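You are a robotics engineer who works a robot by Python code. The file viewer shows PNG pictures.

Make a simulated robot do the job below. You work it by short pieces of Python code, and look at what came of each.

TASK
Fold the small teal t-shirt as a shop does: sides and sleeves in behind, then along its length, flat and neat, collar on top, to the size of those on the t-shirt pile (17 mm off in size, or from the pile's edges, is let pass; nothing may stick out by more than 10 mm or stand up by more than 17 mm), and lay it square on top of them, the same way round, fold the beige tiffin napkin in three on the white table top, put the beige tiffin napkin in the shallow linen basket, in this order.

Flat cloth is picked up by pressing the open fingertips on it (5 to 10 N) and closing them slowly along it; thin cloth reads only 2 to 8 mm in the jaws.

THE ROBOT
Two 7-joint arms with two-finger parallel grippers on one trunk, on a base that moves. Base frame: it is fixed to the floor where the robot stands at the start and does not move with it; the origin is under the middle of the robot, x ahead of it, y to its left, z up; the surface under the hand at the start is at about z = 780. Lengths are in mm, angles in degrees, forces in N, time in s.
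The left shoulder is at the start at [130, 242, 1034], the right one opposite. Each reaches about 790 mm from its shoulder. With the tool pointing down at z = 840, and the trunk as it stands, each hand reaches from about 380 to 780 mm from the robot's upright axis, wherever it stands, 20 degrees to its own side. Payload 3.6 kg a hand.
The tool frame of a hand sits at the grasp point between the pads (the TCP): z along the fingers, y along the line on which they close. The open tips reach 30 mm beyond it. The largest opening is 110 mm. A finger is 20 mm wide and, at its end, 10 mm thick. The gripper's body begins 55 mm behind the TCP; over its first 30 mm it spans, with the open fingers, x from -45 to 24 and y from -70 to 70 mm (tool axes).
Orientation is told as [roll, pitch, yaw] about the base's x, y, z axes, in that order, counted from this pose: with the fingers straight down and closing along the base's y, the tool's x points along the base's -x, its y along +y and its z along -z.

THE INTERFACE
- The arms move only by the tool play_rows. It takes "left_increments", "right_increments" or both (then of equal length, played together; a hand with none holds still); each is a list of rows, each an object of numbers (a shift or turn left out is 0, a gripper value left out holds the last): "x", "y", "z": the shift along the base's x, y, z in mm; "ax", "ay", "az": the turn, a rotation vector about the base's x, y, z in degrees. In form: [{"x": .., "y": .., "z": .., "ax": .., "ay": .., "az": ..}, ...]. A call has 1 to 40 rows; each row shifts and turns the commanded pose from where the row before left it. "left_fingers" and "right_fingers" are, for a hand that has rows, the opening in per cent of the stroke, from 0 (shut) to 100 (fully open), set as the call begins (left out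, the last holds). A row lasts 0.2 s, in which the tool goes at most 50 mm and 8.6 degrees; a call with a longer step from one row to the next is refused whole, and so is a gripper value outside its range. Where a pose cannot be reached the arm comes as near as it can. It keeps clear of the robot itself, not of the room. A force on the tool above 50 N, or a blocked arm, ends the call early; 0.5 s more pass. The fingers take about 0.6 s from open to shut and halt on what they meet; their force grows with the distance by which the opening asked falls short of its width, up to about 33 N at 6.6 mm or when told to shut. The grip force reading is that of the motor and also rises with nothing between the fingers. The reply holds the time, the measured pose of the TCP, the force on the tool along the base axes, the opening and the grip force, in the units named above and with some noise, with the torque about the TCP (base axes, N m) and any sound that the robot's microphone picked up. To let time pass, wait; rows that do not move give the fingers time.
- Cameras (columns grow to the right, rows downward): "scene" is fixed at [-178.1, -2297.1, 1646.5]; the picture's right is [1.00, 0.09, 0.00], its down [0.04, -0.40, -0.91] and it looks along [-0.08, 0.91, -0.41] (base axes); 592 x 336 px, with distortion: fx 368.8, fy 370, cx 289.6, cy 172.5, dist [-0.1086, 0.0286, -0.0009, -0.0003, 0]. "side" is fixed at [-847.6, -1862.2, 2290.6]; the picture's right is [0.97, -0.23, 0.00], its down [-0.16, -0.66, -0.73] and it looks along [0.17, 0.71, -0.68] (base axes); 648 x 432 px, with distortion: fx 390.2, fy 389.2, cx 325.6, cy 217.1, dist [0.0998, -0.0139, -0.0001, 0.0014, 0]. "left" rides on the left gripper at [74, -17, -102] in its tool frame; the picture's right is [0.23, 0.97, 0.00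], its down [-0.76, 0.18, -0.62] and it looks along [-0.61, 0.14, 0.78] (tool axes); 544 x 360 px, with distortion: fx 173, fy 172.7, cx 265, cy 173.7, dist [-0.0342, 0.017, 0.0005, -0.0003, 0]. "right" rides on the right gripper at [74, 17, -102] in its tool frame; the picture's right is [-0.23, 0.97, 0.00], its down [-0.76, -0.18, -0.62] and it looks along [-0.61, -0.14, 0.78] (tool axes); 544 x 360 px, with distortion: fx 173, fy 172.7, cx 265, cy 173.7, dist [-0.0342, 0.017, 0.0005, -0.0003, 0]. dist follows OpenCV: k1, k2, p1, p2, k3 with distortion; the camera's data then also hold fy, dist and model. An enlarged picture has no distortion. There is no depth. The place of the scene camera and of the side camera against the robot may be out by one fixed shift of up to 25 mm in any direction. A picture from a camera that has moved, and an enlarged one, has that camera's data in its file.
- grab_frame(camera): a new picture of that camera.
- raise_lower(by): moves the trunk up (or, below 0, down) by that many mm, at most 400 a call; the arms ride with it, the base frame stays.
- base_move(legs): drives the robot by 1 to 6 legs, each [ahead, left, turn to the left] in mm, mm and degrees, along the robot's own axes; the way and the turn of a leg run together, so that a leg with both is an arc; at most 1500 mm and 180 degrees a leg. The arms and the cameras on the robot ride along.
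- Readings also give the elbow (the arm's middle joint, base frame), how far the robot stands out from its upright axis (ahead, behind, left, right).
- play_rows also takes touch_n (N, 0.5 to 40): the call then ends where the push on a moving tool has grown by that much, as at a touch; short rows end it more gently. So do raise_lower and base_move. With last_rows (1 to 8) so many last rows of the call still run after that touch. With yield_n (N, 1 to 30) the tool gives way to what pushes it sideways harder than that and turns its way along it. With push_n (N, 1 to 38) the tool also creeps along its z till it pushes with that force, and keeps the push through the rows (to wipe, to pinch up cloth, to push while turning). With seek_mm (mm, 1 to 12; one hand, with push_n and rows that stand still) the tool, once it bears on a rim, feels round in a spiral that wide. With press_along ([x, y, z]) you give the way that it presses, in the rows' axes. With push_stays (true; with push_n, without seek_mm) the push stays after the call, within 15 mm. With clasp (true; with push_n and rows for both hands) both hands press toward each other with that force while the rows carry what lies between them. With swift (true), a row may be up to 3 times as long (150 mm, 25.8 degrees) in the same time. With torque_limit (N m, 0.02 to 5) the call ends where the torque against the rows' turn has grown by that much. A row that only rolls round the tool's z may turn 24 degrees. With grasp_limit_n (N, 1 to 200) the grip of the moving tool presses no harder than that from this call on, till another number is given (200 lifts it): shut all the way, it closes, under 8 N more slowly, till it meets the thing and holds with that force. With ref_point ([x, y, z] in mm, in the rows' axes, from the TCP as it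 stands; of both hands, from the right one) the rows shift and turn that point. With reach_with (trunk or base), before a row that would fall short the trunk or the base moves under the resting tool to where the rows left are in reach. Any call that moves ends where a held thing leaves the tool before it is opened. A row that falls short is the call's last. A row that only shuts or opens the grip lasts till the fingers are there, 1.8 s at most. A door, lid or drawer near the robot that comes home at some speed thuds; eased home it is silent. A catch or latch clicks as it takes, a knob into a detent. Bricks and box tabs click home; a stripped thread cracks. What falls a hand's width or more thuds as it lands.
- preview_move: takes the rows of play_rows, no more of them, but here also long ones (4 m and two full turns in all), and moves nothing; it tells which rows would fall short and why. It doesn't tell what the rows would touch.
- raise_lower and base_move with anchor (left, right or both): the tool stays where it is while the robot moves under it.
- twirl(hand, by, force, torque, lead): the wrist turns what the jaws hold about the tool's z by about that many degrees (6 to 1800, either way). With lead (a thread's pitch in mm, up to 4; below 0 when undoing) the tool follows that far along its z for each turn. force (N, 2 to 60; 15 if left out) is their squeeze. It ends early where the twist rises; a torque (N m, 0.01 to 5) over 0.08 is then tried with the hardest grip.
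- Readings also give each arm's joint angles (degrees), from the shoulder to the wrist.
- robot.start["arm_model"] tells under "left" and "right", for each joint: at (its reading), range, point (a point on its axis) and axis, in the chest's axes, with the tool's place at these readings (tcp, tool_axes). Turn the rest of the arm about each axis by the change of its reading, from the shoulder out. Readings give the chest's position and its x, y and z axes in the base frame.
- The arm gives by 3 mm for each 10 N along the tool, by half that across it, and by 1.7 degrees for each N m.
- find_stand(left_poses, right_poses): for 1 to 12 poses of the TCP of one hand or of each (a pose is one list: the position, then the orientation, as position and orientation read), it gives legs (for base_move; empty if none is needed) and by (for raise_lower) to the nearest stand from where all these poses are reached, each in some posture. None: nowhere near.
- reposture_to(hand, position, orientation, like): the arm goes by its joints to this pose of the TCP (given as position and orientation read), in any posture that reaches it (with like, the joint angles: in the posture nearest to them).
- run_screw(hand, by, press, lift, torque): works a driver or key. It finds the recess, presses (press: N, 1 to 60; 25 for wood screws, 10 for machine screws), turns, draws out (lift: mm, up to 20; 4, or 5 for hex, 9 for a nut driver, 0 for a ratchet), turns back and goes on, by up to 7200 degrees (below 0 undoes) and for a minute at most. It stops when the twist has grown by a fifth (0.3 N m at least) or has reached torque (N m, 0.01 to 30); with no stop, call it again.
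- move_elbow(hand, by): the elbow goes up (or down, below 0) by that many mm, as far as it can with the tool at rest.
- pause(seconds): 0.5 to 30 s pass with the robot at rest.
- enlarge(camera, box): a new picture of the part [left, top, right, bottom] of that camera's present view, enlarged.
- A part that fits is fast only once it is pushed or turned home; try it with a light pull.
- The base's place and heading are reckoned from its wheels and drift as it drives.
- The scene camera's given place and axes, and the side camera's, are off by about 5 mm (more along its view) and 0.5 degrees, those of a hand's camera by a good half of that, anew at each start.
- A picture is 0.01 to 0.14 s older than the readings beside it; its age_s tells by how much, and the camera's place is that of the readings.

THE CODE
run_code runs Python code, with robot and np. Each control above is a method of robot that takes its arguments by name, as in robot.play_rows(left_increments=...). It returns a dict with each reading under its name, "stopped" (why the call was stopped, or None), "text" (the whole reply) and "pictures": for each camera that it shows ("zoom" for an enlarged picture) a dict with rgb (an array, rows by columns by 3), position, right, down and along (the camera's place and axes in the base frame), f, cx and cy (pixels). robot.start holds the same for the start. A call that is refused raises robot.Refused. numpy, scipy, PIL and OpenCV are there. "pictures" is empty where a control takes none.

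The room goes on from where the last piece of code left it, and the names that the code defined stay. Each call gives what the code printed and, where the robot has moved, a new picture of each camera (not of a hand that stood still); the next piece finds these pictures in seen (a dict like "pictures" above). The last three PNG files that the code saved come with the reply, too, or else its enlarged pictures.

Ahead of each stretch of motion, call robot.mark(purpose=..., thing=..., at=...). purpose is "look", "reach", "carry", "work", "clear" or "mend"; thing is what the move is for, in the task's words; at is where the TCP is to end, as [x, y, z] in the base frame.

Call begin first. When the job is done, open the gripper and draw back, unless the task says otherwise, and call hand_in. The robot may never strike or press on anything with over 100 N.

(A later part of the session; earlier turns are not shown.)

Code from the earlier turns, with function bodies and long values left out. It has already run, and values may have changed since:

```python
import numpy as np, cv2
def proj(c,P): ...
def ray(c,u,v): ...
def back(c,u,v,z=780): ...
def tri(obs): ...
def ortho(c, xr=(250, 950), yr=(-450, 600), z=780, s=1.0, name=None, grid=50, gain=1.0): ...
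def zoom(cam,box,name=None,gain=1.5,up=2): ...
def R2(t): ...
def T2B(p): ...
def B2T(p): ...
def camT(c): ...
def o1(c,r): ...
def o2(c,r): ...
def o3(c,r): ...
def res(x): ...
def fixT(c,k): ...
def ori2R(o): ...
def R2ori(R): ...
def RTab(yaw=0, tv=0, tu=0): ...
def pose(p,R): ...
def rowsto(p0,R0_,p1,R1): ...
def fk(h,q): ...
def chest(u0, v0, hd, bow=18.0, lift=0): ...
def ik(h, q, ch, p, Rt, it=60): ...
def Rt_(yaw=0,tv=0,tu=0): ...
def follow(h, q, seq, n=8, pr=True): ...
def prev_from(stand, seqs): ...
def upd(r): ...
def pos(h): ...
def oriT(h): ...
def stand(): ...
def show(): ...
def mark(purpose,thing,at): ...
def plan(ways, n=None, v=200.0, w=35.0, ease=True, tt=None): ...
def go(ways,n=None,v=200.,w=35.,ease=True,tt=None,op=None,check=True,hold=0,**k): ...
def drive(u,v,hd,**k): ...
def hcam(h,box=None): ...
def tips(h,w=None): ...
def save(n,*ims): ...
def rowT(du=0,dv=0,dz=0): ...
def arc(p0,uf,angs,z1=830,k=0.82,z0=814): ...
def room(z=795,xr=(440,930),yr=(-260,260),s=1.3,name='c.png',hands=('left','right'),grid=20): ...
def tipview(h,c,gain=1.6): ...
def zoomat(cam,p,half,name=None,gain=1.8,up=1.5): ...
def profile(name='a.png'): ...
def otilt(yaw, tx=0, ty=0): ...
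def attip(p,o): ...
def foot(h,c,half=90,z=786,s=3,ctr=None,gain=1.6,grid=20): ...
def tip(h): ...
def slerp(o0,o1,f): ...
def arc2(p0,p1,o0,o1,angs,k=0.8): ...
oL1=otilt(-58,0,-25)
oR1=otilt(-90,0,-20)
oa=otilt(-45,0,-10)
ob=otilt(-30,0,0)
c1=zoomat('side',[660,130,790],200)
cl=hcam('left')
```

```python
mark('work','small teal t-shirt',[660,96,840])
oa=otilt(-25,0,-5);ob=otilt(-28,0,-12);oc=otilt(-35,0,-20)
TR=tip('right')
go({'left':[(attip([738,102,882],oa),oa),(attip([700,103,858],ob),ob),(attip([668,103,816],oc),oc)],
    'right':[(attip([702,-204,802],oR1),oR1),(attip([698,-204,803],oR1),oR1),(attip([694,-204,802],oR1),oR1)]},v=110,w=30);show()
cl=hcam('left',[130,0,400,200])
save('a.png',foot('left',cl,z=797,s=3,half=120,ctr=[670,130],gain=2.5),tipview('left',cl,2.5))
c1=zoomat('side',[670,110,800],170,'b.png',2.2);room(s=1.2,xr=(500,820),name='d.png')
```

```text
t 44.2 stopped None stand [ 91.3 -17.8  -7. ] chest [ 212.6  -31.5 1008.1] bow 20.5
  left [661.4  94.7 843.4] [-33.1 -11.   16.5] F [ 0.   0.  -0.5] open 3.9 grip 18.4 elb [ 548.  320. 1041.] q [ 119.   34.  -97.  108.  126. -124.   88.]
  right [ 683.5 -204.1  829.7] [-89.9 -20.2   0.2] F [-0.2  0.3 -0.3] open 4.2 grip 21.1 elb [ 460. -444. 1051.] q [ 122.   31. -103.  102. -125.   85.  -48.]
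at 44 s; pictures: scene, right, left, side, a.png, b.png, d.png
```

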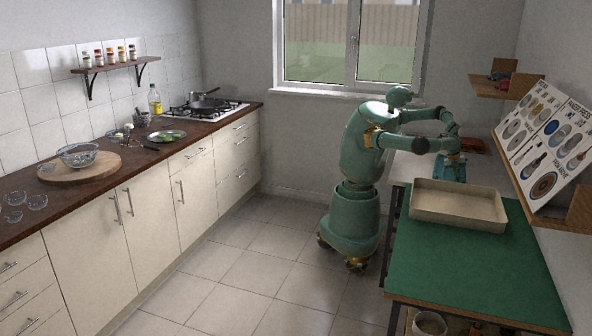

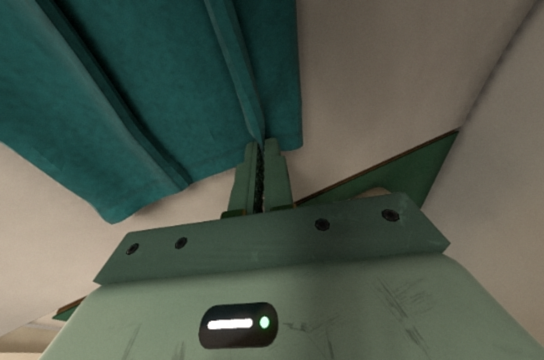

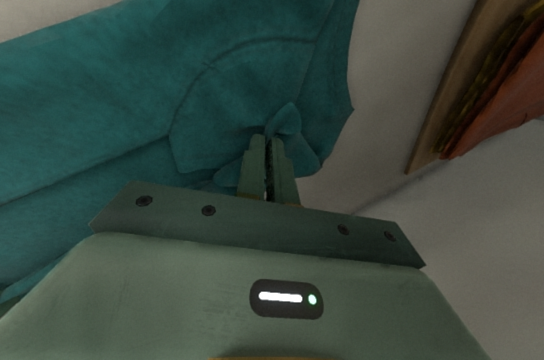

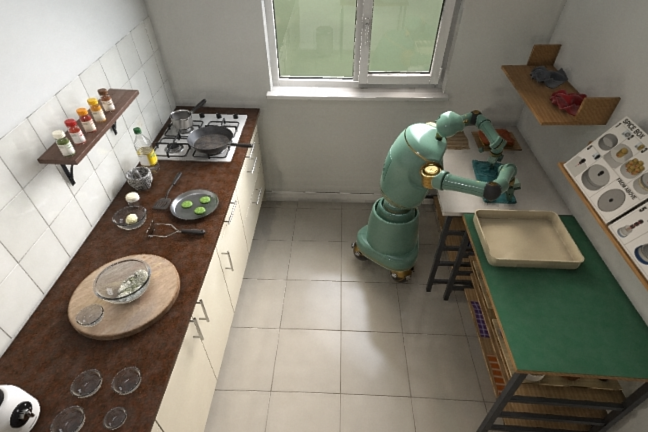

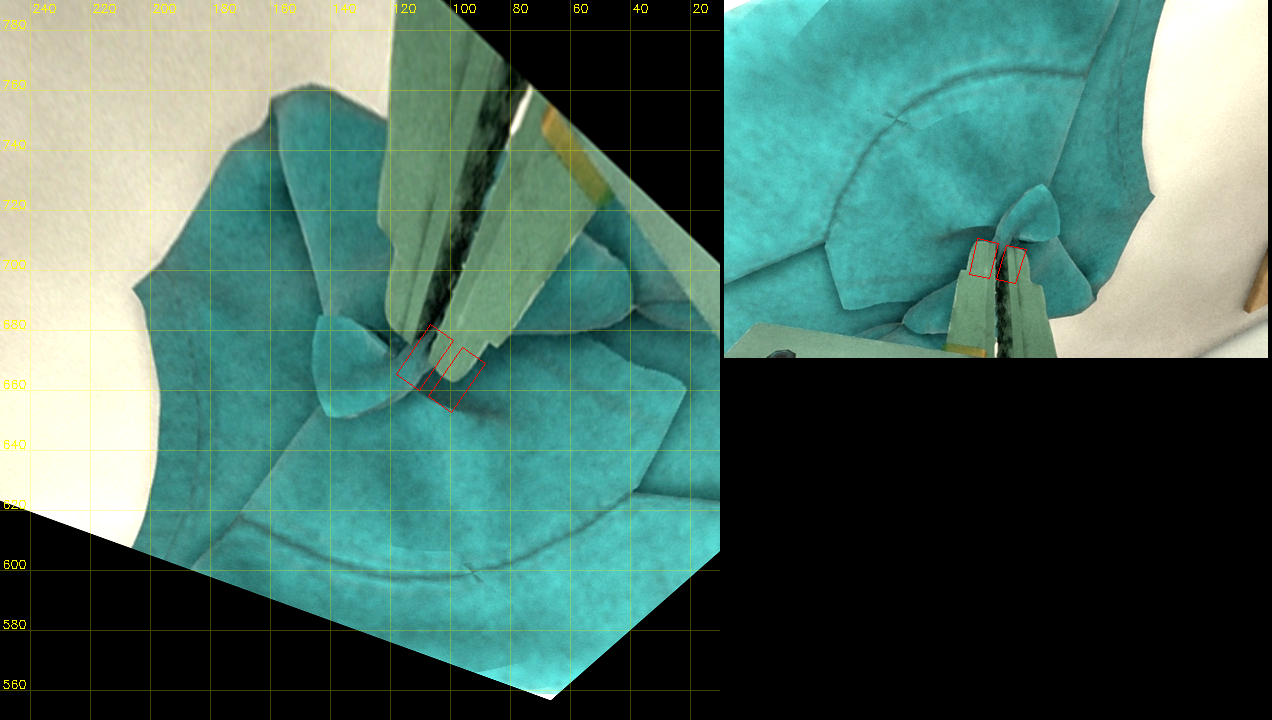

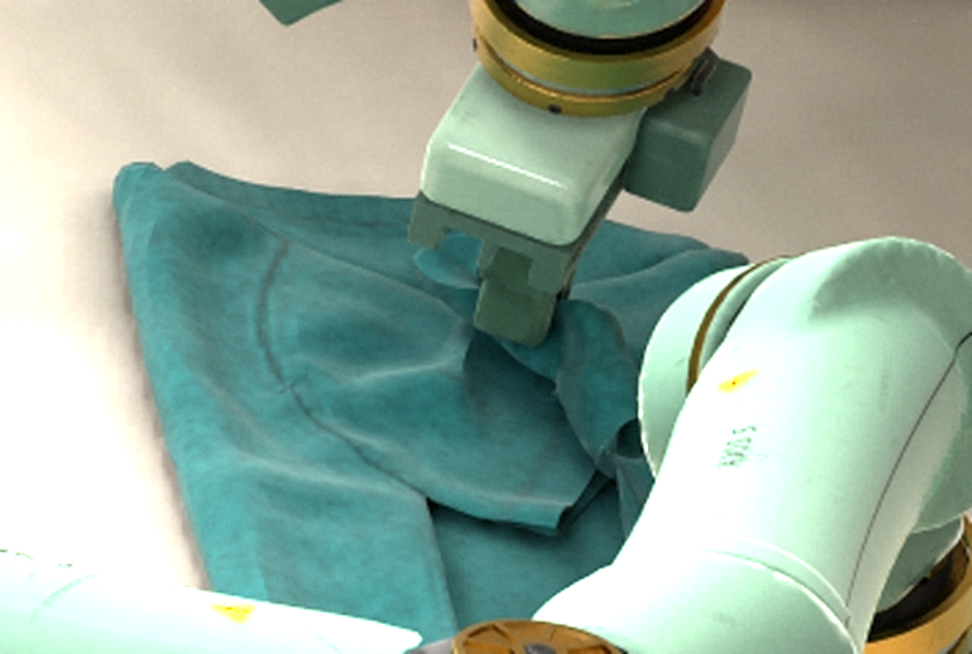

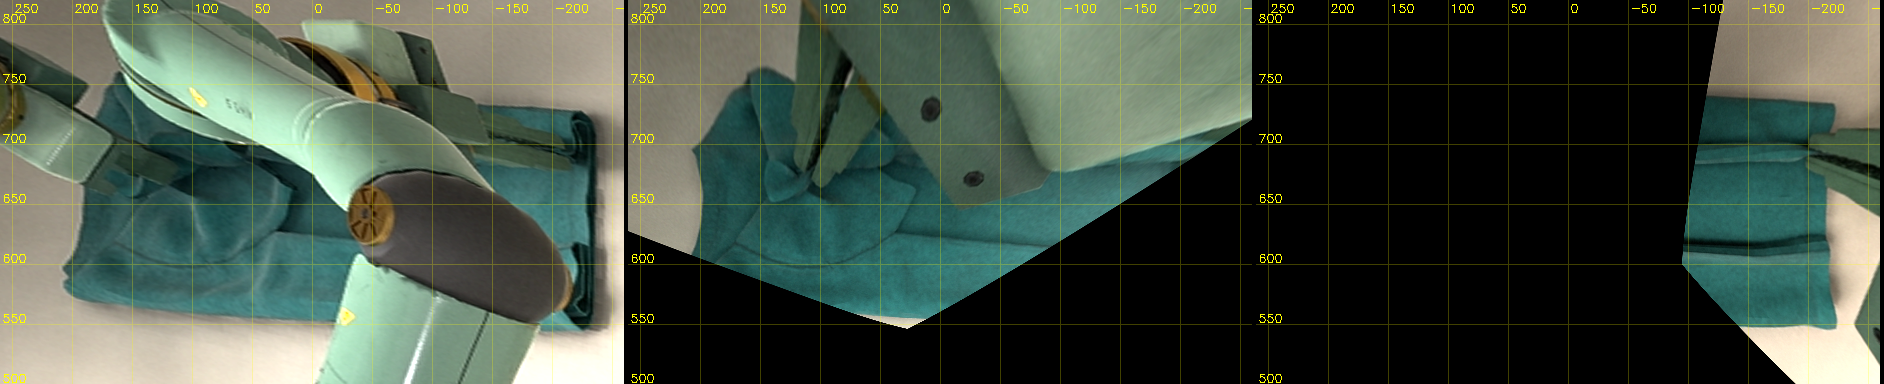

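```python
mark('work','small teal t-shirt',[635,85,842])
go({'left':[(attip([642,92,815],oc),oc)]},n=3,hold=1);show()
cl=hcam('left',[130,0,400,200])
save('a.png',foot('left',cl,z=797,s=3,half=120,ctr=[670,130],gain=2.5),tipview('left',cl,2.5))
c2=zoomat('scene',[670,60,800],200,'b.png',2.2);room(s=1.2,xr=(500,820),name='d.png',hands=('left',))
```

```text
t 45.7 stopped None stand [ 91.3 -17.8  -7. ] chest [ 212.6  -31.6 1008.1] bow 20.5
  left [636.5  83.5 843.8] [-33.5 -11.4  16.5] F [ 0.  -0.1 -0.3] open 3.9 grip 18.3 elb [ 550.  315. 1050.] q [ 121.   32.  -99.  112.  128. -124.   93.]
  right [ 683.9 -204.1  829.9] [-89.9 -20.2   0.2] F [-0.1  0.3 -0.2] open 4.2 grip 20.3 elb [ 460. -443. 1051.] q [ 122.   31. -103.  102. -125.   85.  -48.]
at 46 s; pictures: scene, left, side, a.png, b.png, d.png
```

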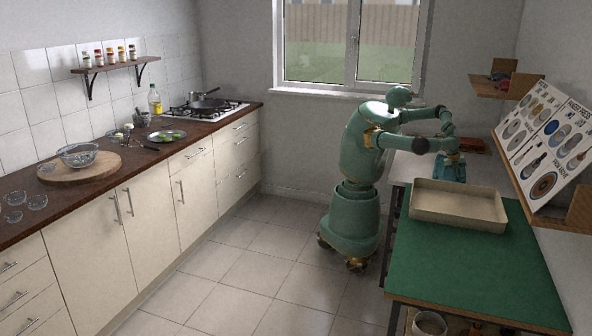

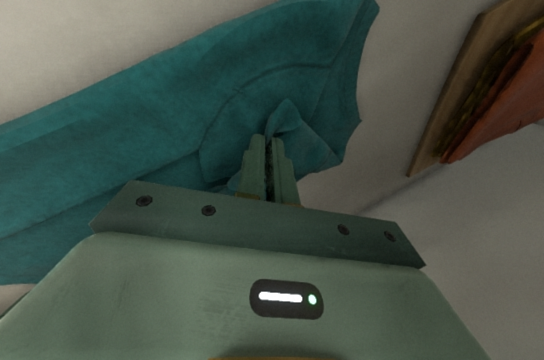

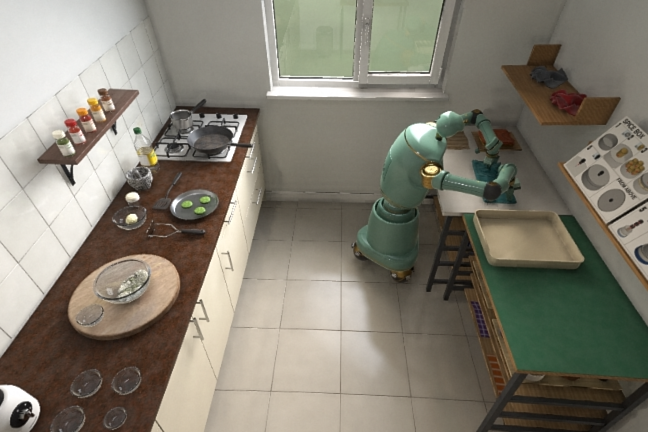

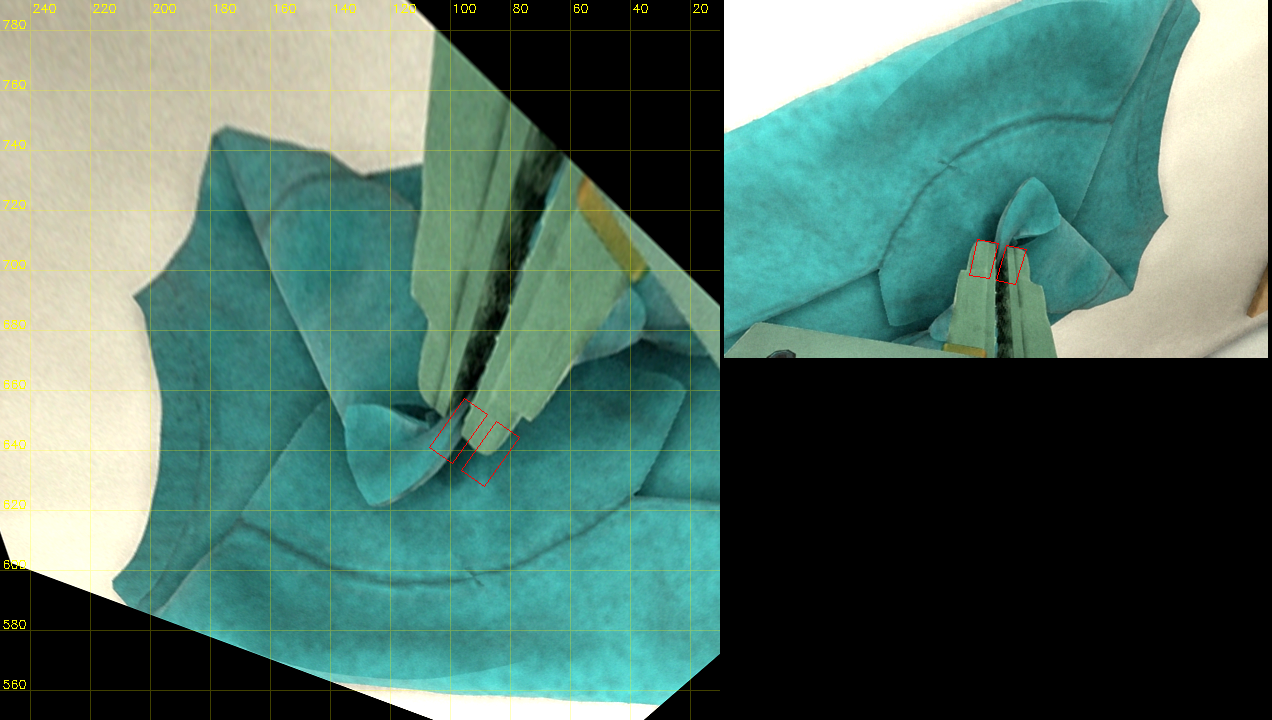

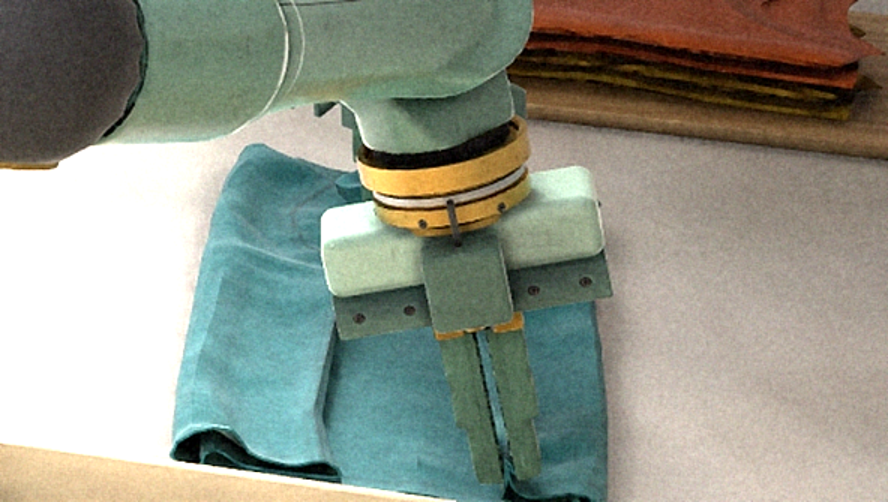

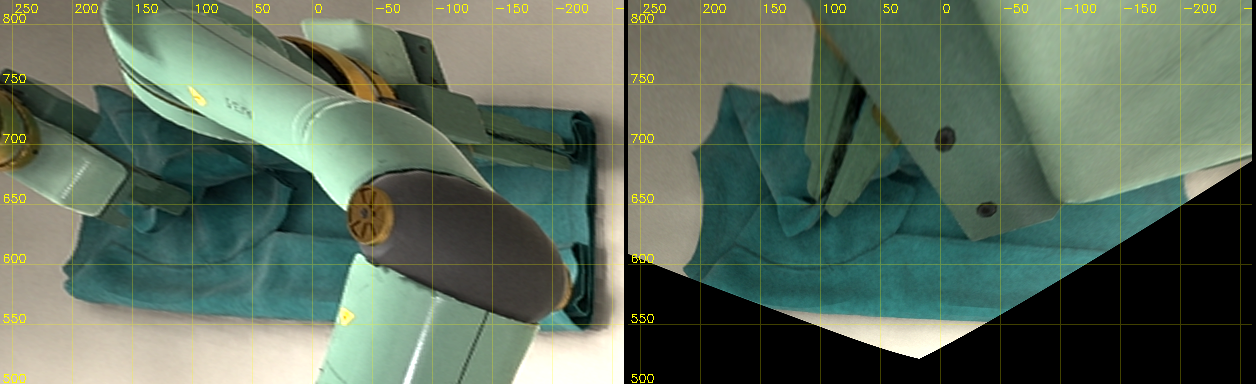

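```python
mark('clear','small teal t-shirt',[615,76,840])
od=otilt(-52,0,-12);oR2=otilt(-90,0,-8)
go({'left':[(attip([626,82,814],od),od)],'right':[(attip([674,-204,806],oR2),oR2)]},n=3,ease=False,hold=1,op={'left':44,'right':44});show()
cl=hcam('left',[130,0,400,200]);cr=hcam('right',[130,0,400,200])
save('a.png',foot('left',cl,z=802,s=3,half=120,ctr=[660,110],gain=2.5),tipview('right',cr,2.))
c1=zoomat('side',[660,100,800],150,'b.png',2.2)
```

```text
t 46.7 stopped None stand [ 91.3 -17.8  -7. ] chest [ 213.3  -31.8 1006.7] bow 20.6
  left [621.3  78.2 843.4] [-51.3  -9.6   7.7] F [ 0.2 -0.2 -0.6] open 44.1 grip 0.0 elb [ 543.  339. 1020.] q [ 115.   37.  -89.  117.  126. -122.   76.]
  right [ 670.4 -203.8  836.1] [-89.9  -7.8   0. ] F [-0.2  0.2  0.1] open 44.1 grip 0.1 elb [ 468. -430. 1059.] q [ 124.   28. -103.   95. -114.   93.  -59.]
at 47 s; pictures: scene, right, left, side, a.png, b.png
```

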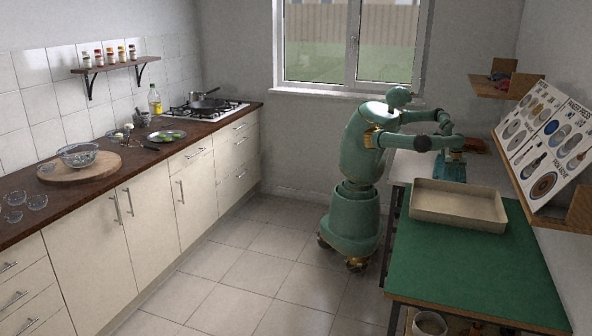

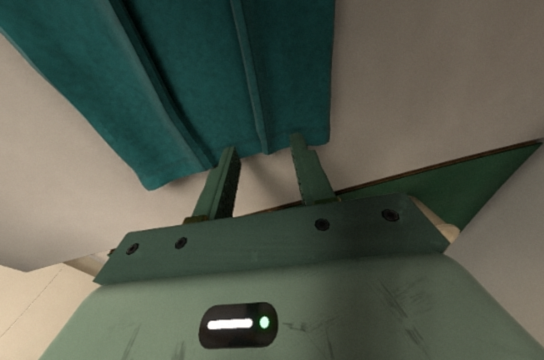

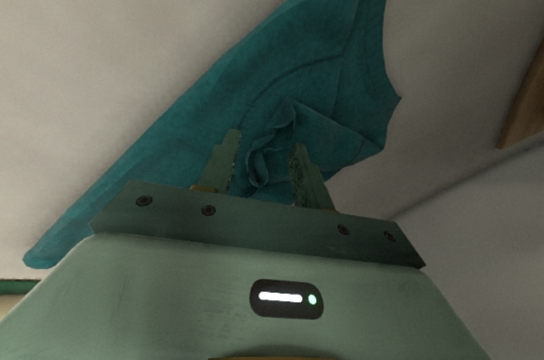

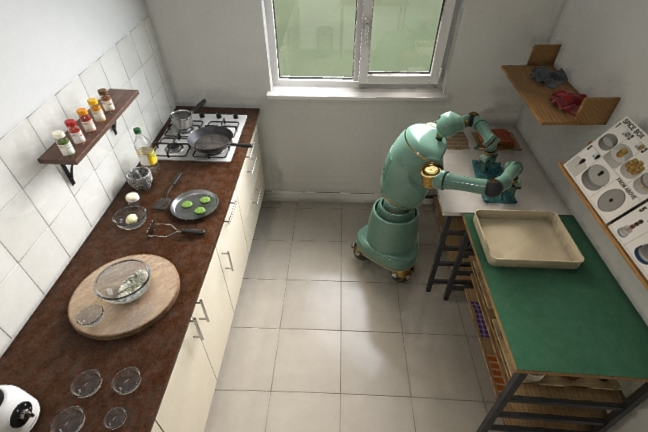

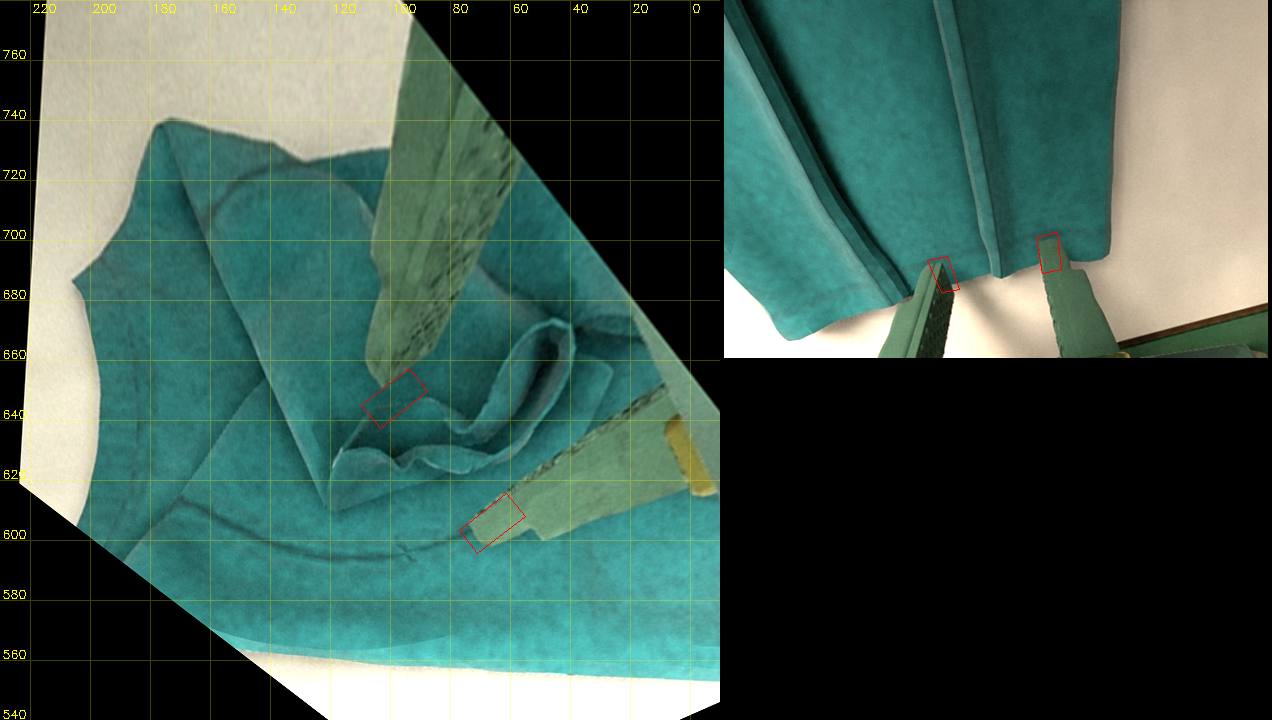

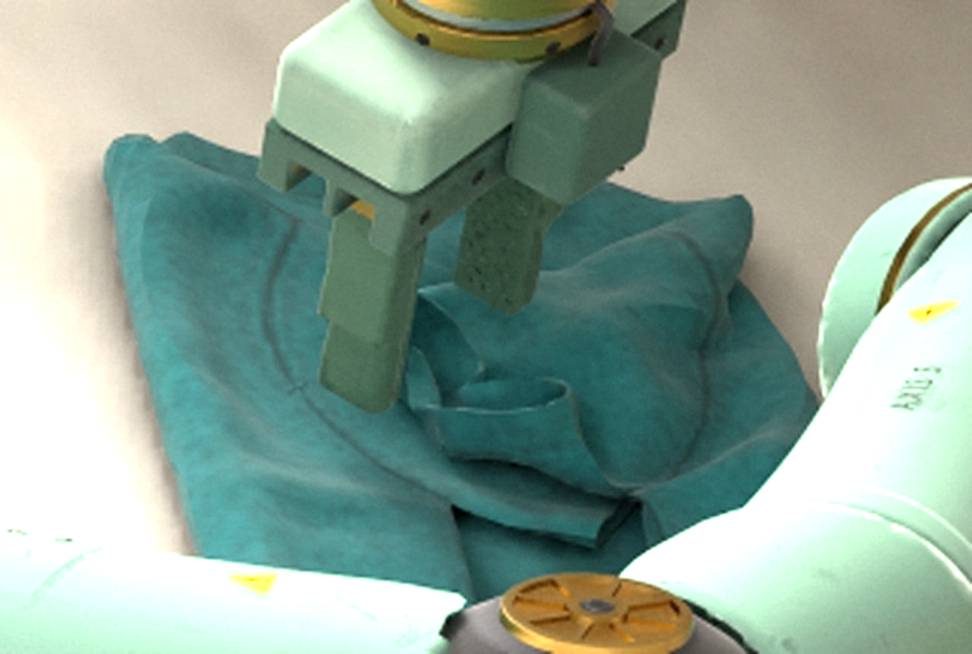

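```python
mark('work','small teal t-shirt',[565,55,840])
oe=otilt(-58,0,4);print(Rt_(*oe)[:,2]*100)
nA=np.array([.85,.53,0])*27
go({'left':[(attip(np.array([648,88,813])-nA,oe),oe),(attip(np.array([620,76,810])-nA,oe),oe),(attip(np.array([585,64,807])-nA,oe),oe),((560,60,900),(-58,0,0))],
    'right':[((668,-204,846),None),((666,-204,862),(-90,-4,0)),((660,-206,885),(-90,0,0)),((645,-208,910),(-90,0,0))]},v=90);show()
cl=hcam('left',[100,0,440,220])
save('a.png',foot('left',cl,z=800,s=3,half=130,ctr=[650,110],gain=2.3))
c2=zoomat('scene',[650,0,800],230,'b.png',2.2);c1=zoomat('side',[650,100,800],170,'c.png',2.2)
```

```text
[ -5.9  -3.7 -99.8]
t 49.6 stopped None stand [ 91.3 -17.8  -7. ] chest [ 212.9  -32.  1007.4] bow 20.5
  left [560.1  59.9 900. ] [-57.8  -0.1  -0.2] F [ 0.1 -0.2 -0.3] open 44.1 grip 0.1 elb [ 535.  347. 1051.] q [ 121.   39.  -84.  122.  144. -119.   73.]
  right [ 644.5 -208.2  909.3] [-90.1   0.   -0.1] F [-0.1  0.5  0.2] open 44.1 grip 0.0 elb [ 455. -427. 1102.] q [ 132.   28. -102.   92. -105.  106.  -69.]
at 50 s; pictures: scene, right, left, side, a.png, b.png, c.png
```

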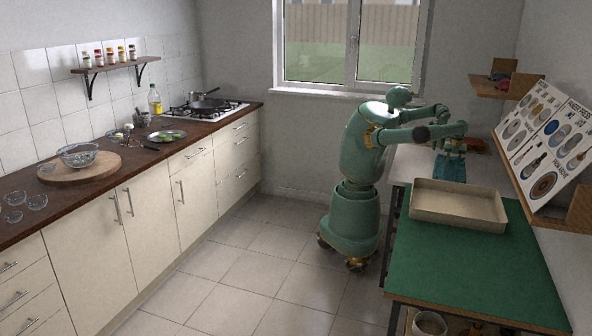

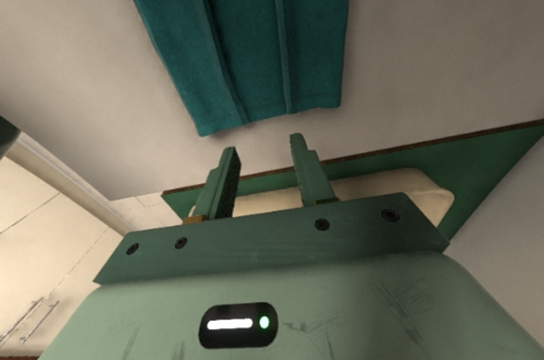

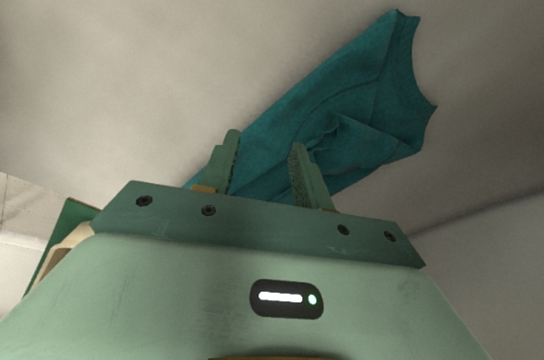

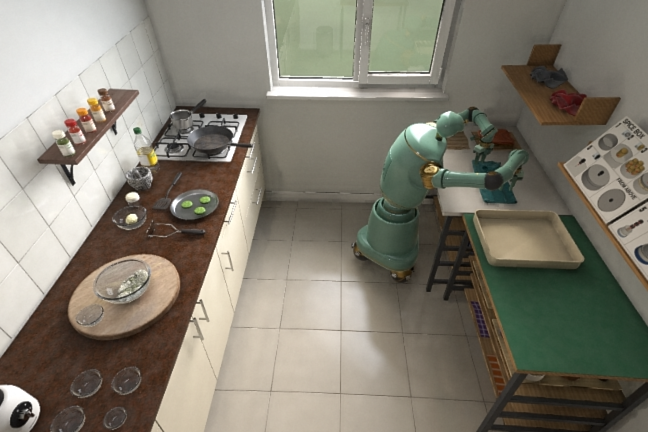

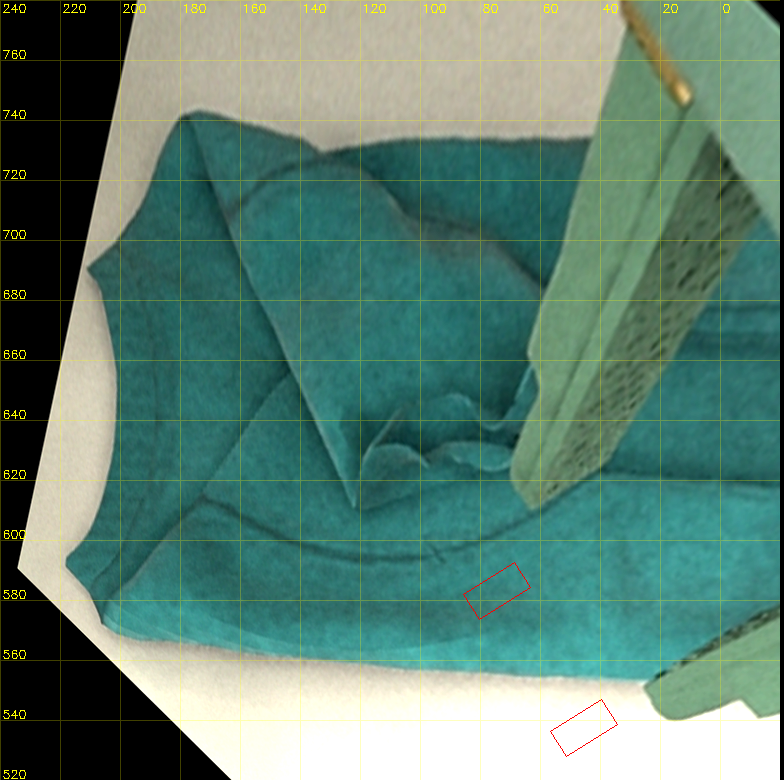

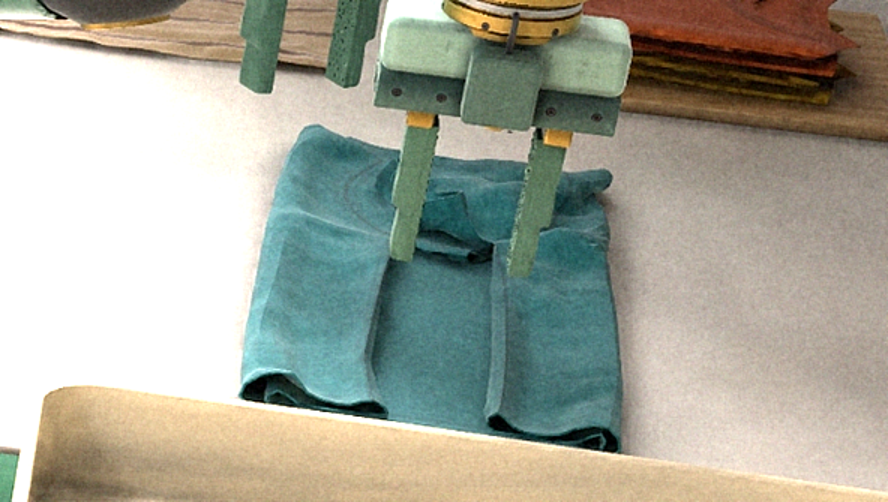

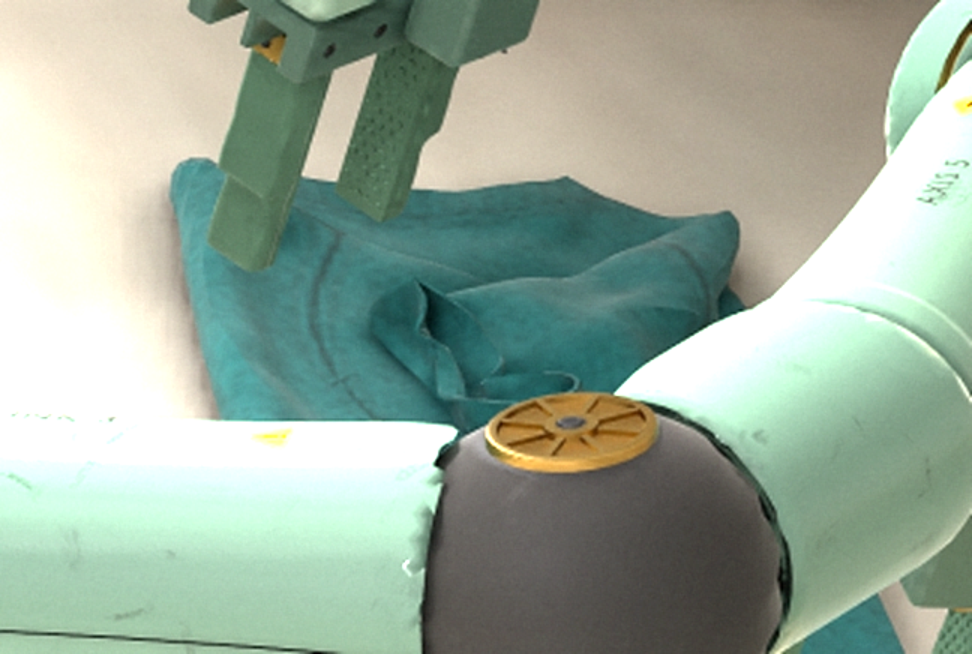

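```python
def op_(col,row,xr1,yr1,s,z): return np.array([xr1-row/s,yr1-col/s,z])
def tri2(c_a,pa,obs):
    uv=proj(c_a,pa);return tri([(c_a,uv[0],uv[1])]+obs)
f=lambda col,row: op_(col,row,780,240,3,800)
for n,a,b in (('tip',(372,447),(417,280)),('seam',(228,215),(672,248)),('shoulderF',(185,116),(730,212)),('nearseam',(203,497),(337,233)),('apex',(354,506),(373,320)),('neckF',(88,269),(567,177))):
    print(n,tri2(cl,f(*a),[(c1,b[0]/1.5,b[1]/1.5)]))
print('lowcorner',tri([(c1,577/1.5,378/1.5),(c2,464/1.5,194/1.5)]))
c2=zoomat('scene',[660,90,800],110,'b.png',2.4,2)
cl2=hcam('left',[290,80,420,190]);save('a.png',cv2.resize(np.clip(cl2['rgb']*3.,0,255).astype(np.uint8),None,fx=2,fy=2,interpolation=cv2.INTER_CUBIC))
```

```text
tip (array([626.1, 115.8, 810.6]), [np.float64(1.2927472888544804), np.float64(1.292747288854429)])
seam (array([726. , 168.5, 786.9]), [np.float64(3.236508368713699), np.float64(3.2365083687136798)])
shoulderF (array([747.4, 180. , 795.7]), [np.float64(0.6493768428065858), np.float64(0.6493768428066584)])
nearseam (array([622.3, 176.3, 786.6]), [np.float64(0.6812581396607905), np.float64(0.6812581396606836)])
apex (array([618.6, 122.4, 790. ]), [np.float64(1.8556146846470412), np.float64(1.8556146846470731)])
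neckF (array([709.8, 220.9, 780. ]), [np.float64(0.9116937551377523), np.float64(0.911693755137808)])
lowcorner (array([659. ,  53.5, 819.2]), [np.float64(0.022143565626271282), np.float64(0.02214356562622461)])
at 50 s; pictures: b.png, a.png
```

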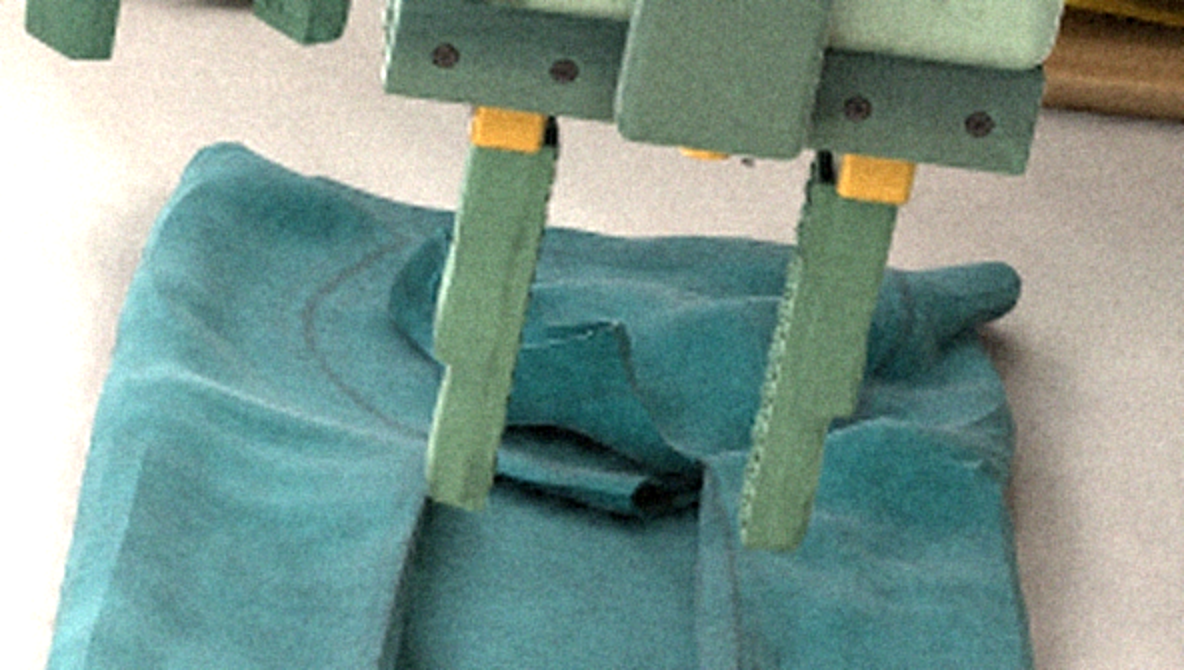

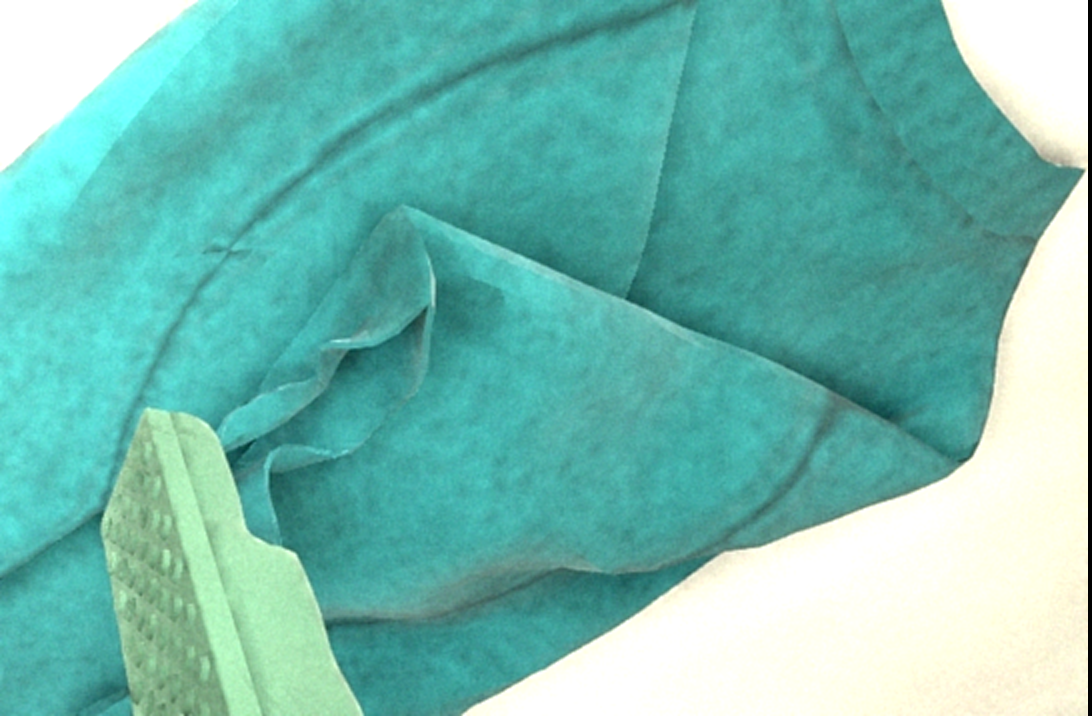

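```python
mark('mend','small teal t-shirt',[668,88,838])
go({'left':[((630,80,895),(-110,0,0)),((668,88,865),(-155,0,0)),((668,88,838),(-155,0,0))]},op={'left':36},w=40);show()
cl=hcam('left',[150,20,400,200])
save('a.png',foot('left',cl,z=805,s=4,half=80,gain=2.5),tipview('left',cl,2.5))
```

```text
t 54.0 stopped None stand [ 91.3 -17.8  -7. ] chest [ 213.   -31.9 1007.1] bow 20.6
  left [668.4  87.7 837.6] [-155.4    0.1    0.3] F [ 0.1 -0.2 -0.3] open 35.1 grip 0.1 elb [540. 335. 951.] q [  98.   36.  -68.  101.  133. -136.  -36.]
  right [ 644.7 -208.1  909.2] [-90.1   0.   -0.1] F [-0.2  0.6  0.1] open 44.1 grip 0.0 elb [ 455. -427. 1102.] q [ 132.   28. -102.   92. -105.  106.  -69.]
at 54 s; pictures: scene, left, side, a.png
```

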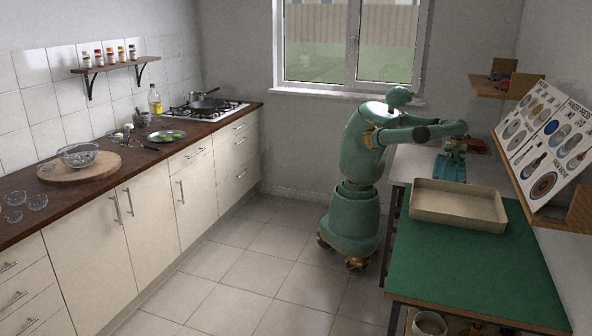

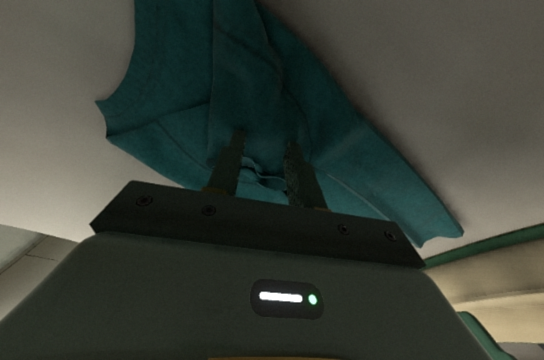

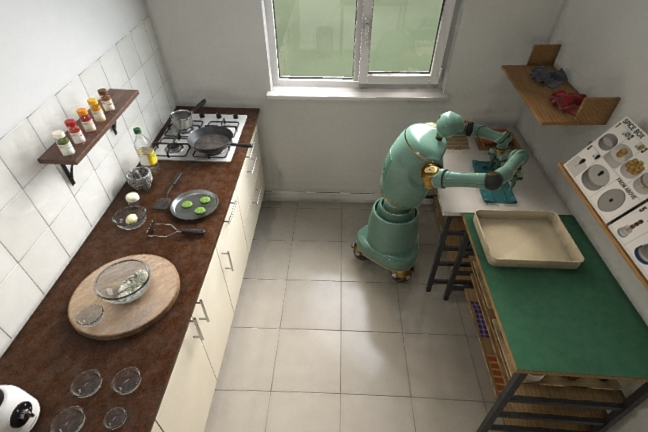

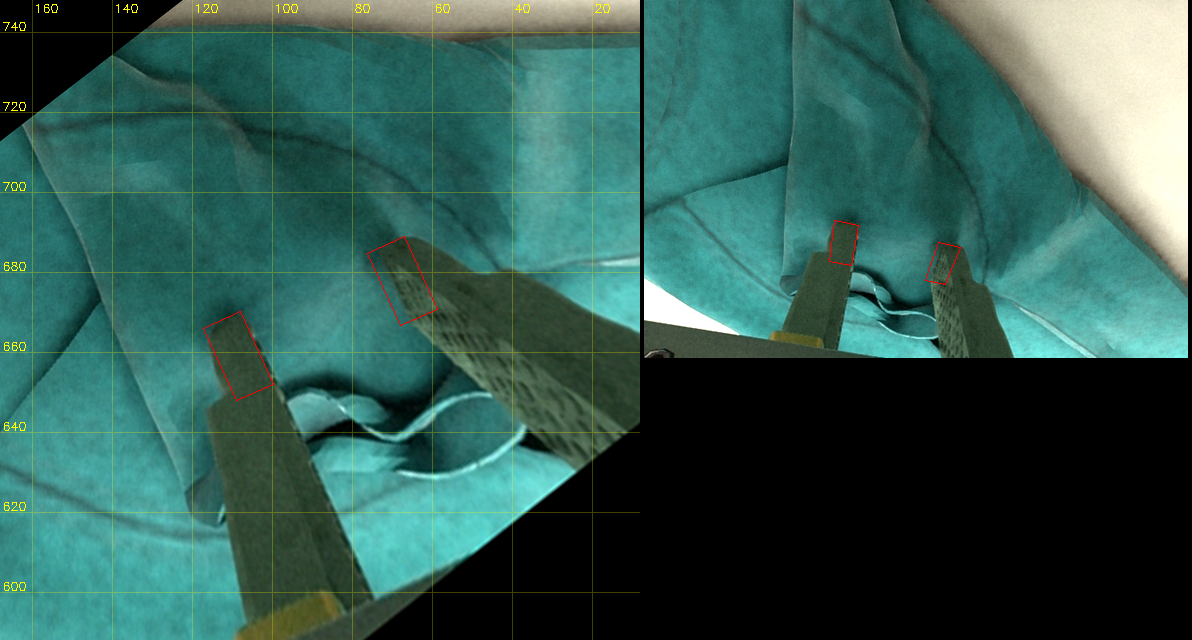

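```python
mark('work','small teal t-shirt',[585,66,831])
go({'left':[((648,83,834),None),((618,75,831),None),((583,68,830),None)]},v=70);show()
cl=hcam('left',[120,0,420,200])
save('a.png',foot('left',cl,z=800,s=3.5,half=100,ctr=[640,90],gain=2.5),tipview('left',cl,2.5))
c2=zoomat('scene',[650,90,800],130,'b.png',2.4,1.5)
```

```text
t 56.0 stopped None stand [ 91.3 -17.8  -7. ] chest [ 212.9  -31.8 1007.2] bow 20.6
  left [582.3  68.1 830.9] [-155.4    0.1    0.4] F [ 0.1  0.  -0.3] open 35.1 grip 0.0 elb [536. 346. 958.] q [  99.   38.  -73.  120.  134. -130.  -22.]
  right [ 644.6 -208.1  909.2] [-90.1   0.   -0.2] F [-0.2  0.5  0.1] open 44.1 grip 0.2 elb [ 455. -427. 1102.] q [ 132.   28. -102.   92. -105.  106.  -69.]
at 56 s; pictures: scene, left, side, a.png, b.png
```

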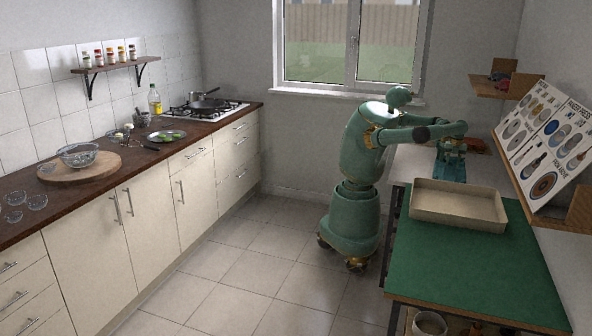

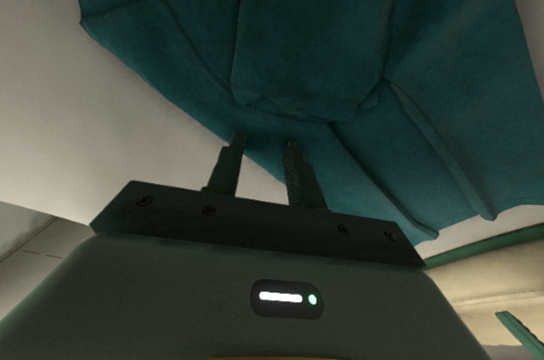

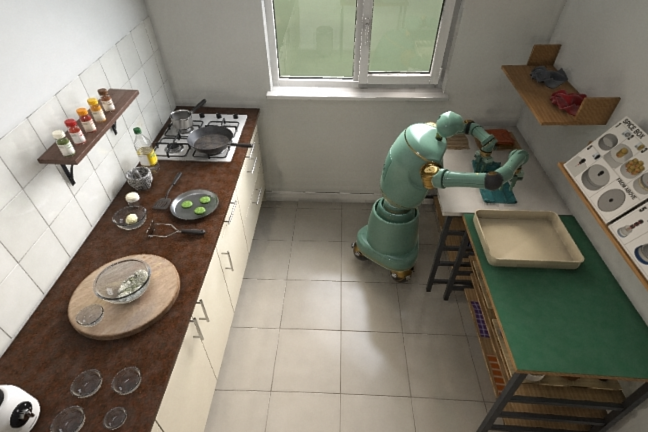

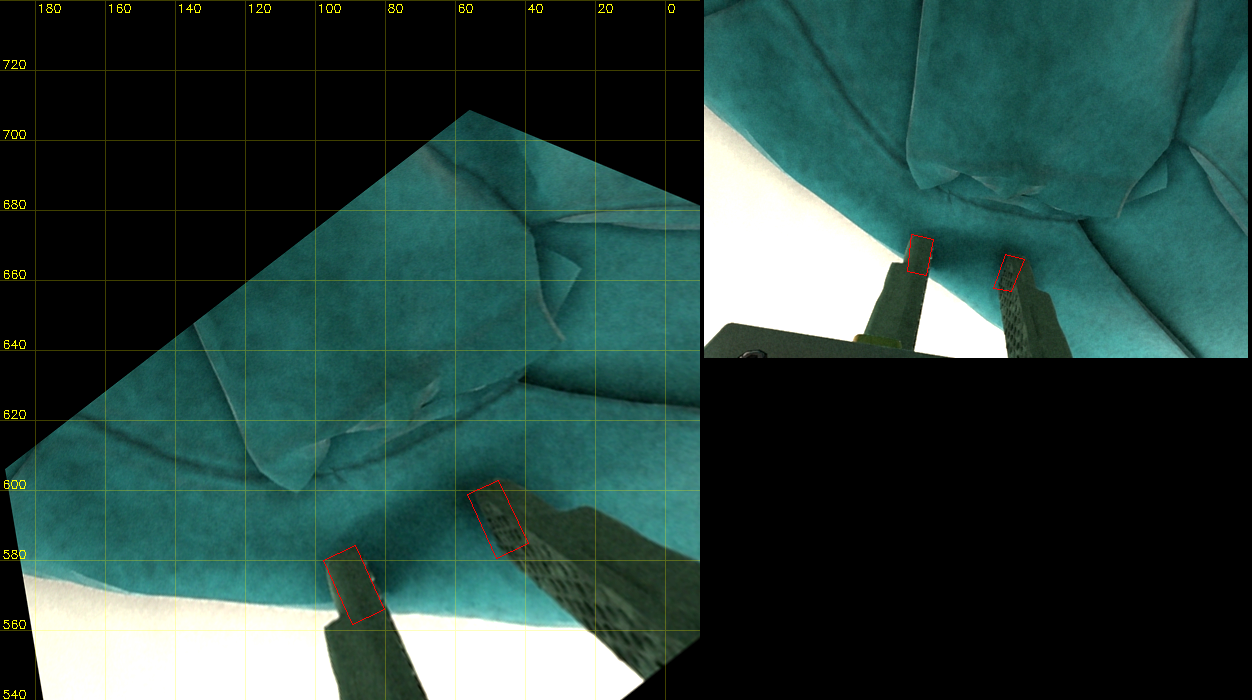

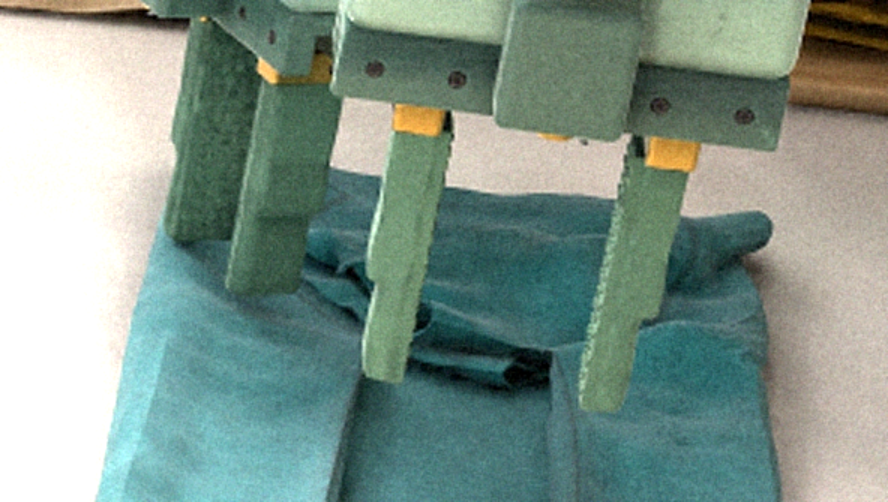

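```python
mark('mend','small teal t-shirt',[705,185,860])
go({'left':[((590,78,862),None),((650,135,875),(-168,0,0)),((700,180,865),(-180,0,0))]},op={'left':14});show()
cl=hcam('left',[100,0,440,220])
c1=zoomat('side',[650,130,800],170,'b.png',2.2)
save('a.png',foot('left',cl,z=790,s=3,half=120,ctr=[660,130],gain=2.5),foot('left',c1,z=790,s=3,half=120,ctr=[660,130],gain=2.3))
```

```text
t 57.6 stopped None stand [ 91.3 -17.8  -7. ] chest [ 213.   -31.9 1007.1] bow 20.6
  left [700.8 180.  864. ] [-179.8    0.1   -0.4] F [ 0.2 -0.3 -0.3] open 13.5 grip 0.1 elb [515. 384. 963.] q [  98.   46.  -62.   96.  137. -140.  -72.]
  right [ 644.6 -208.1  909.2] [-90.1   0.   -0.2] F [-0.1  0.3 -0.1] open 44.1 grip 0.1 elb [ 455. -427. 1102.] q [ 132.   28. -102.   92. -105.  106.  -69.]
at 58 s; pictures: scene, left, side, b.png, a.png
```

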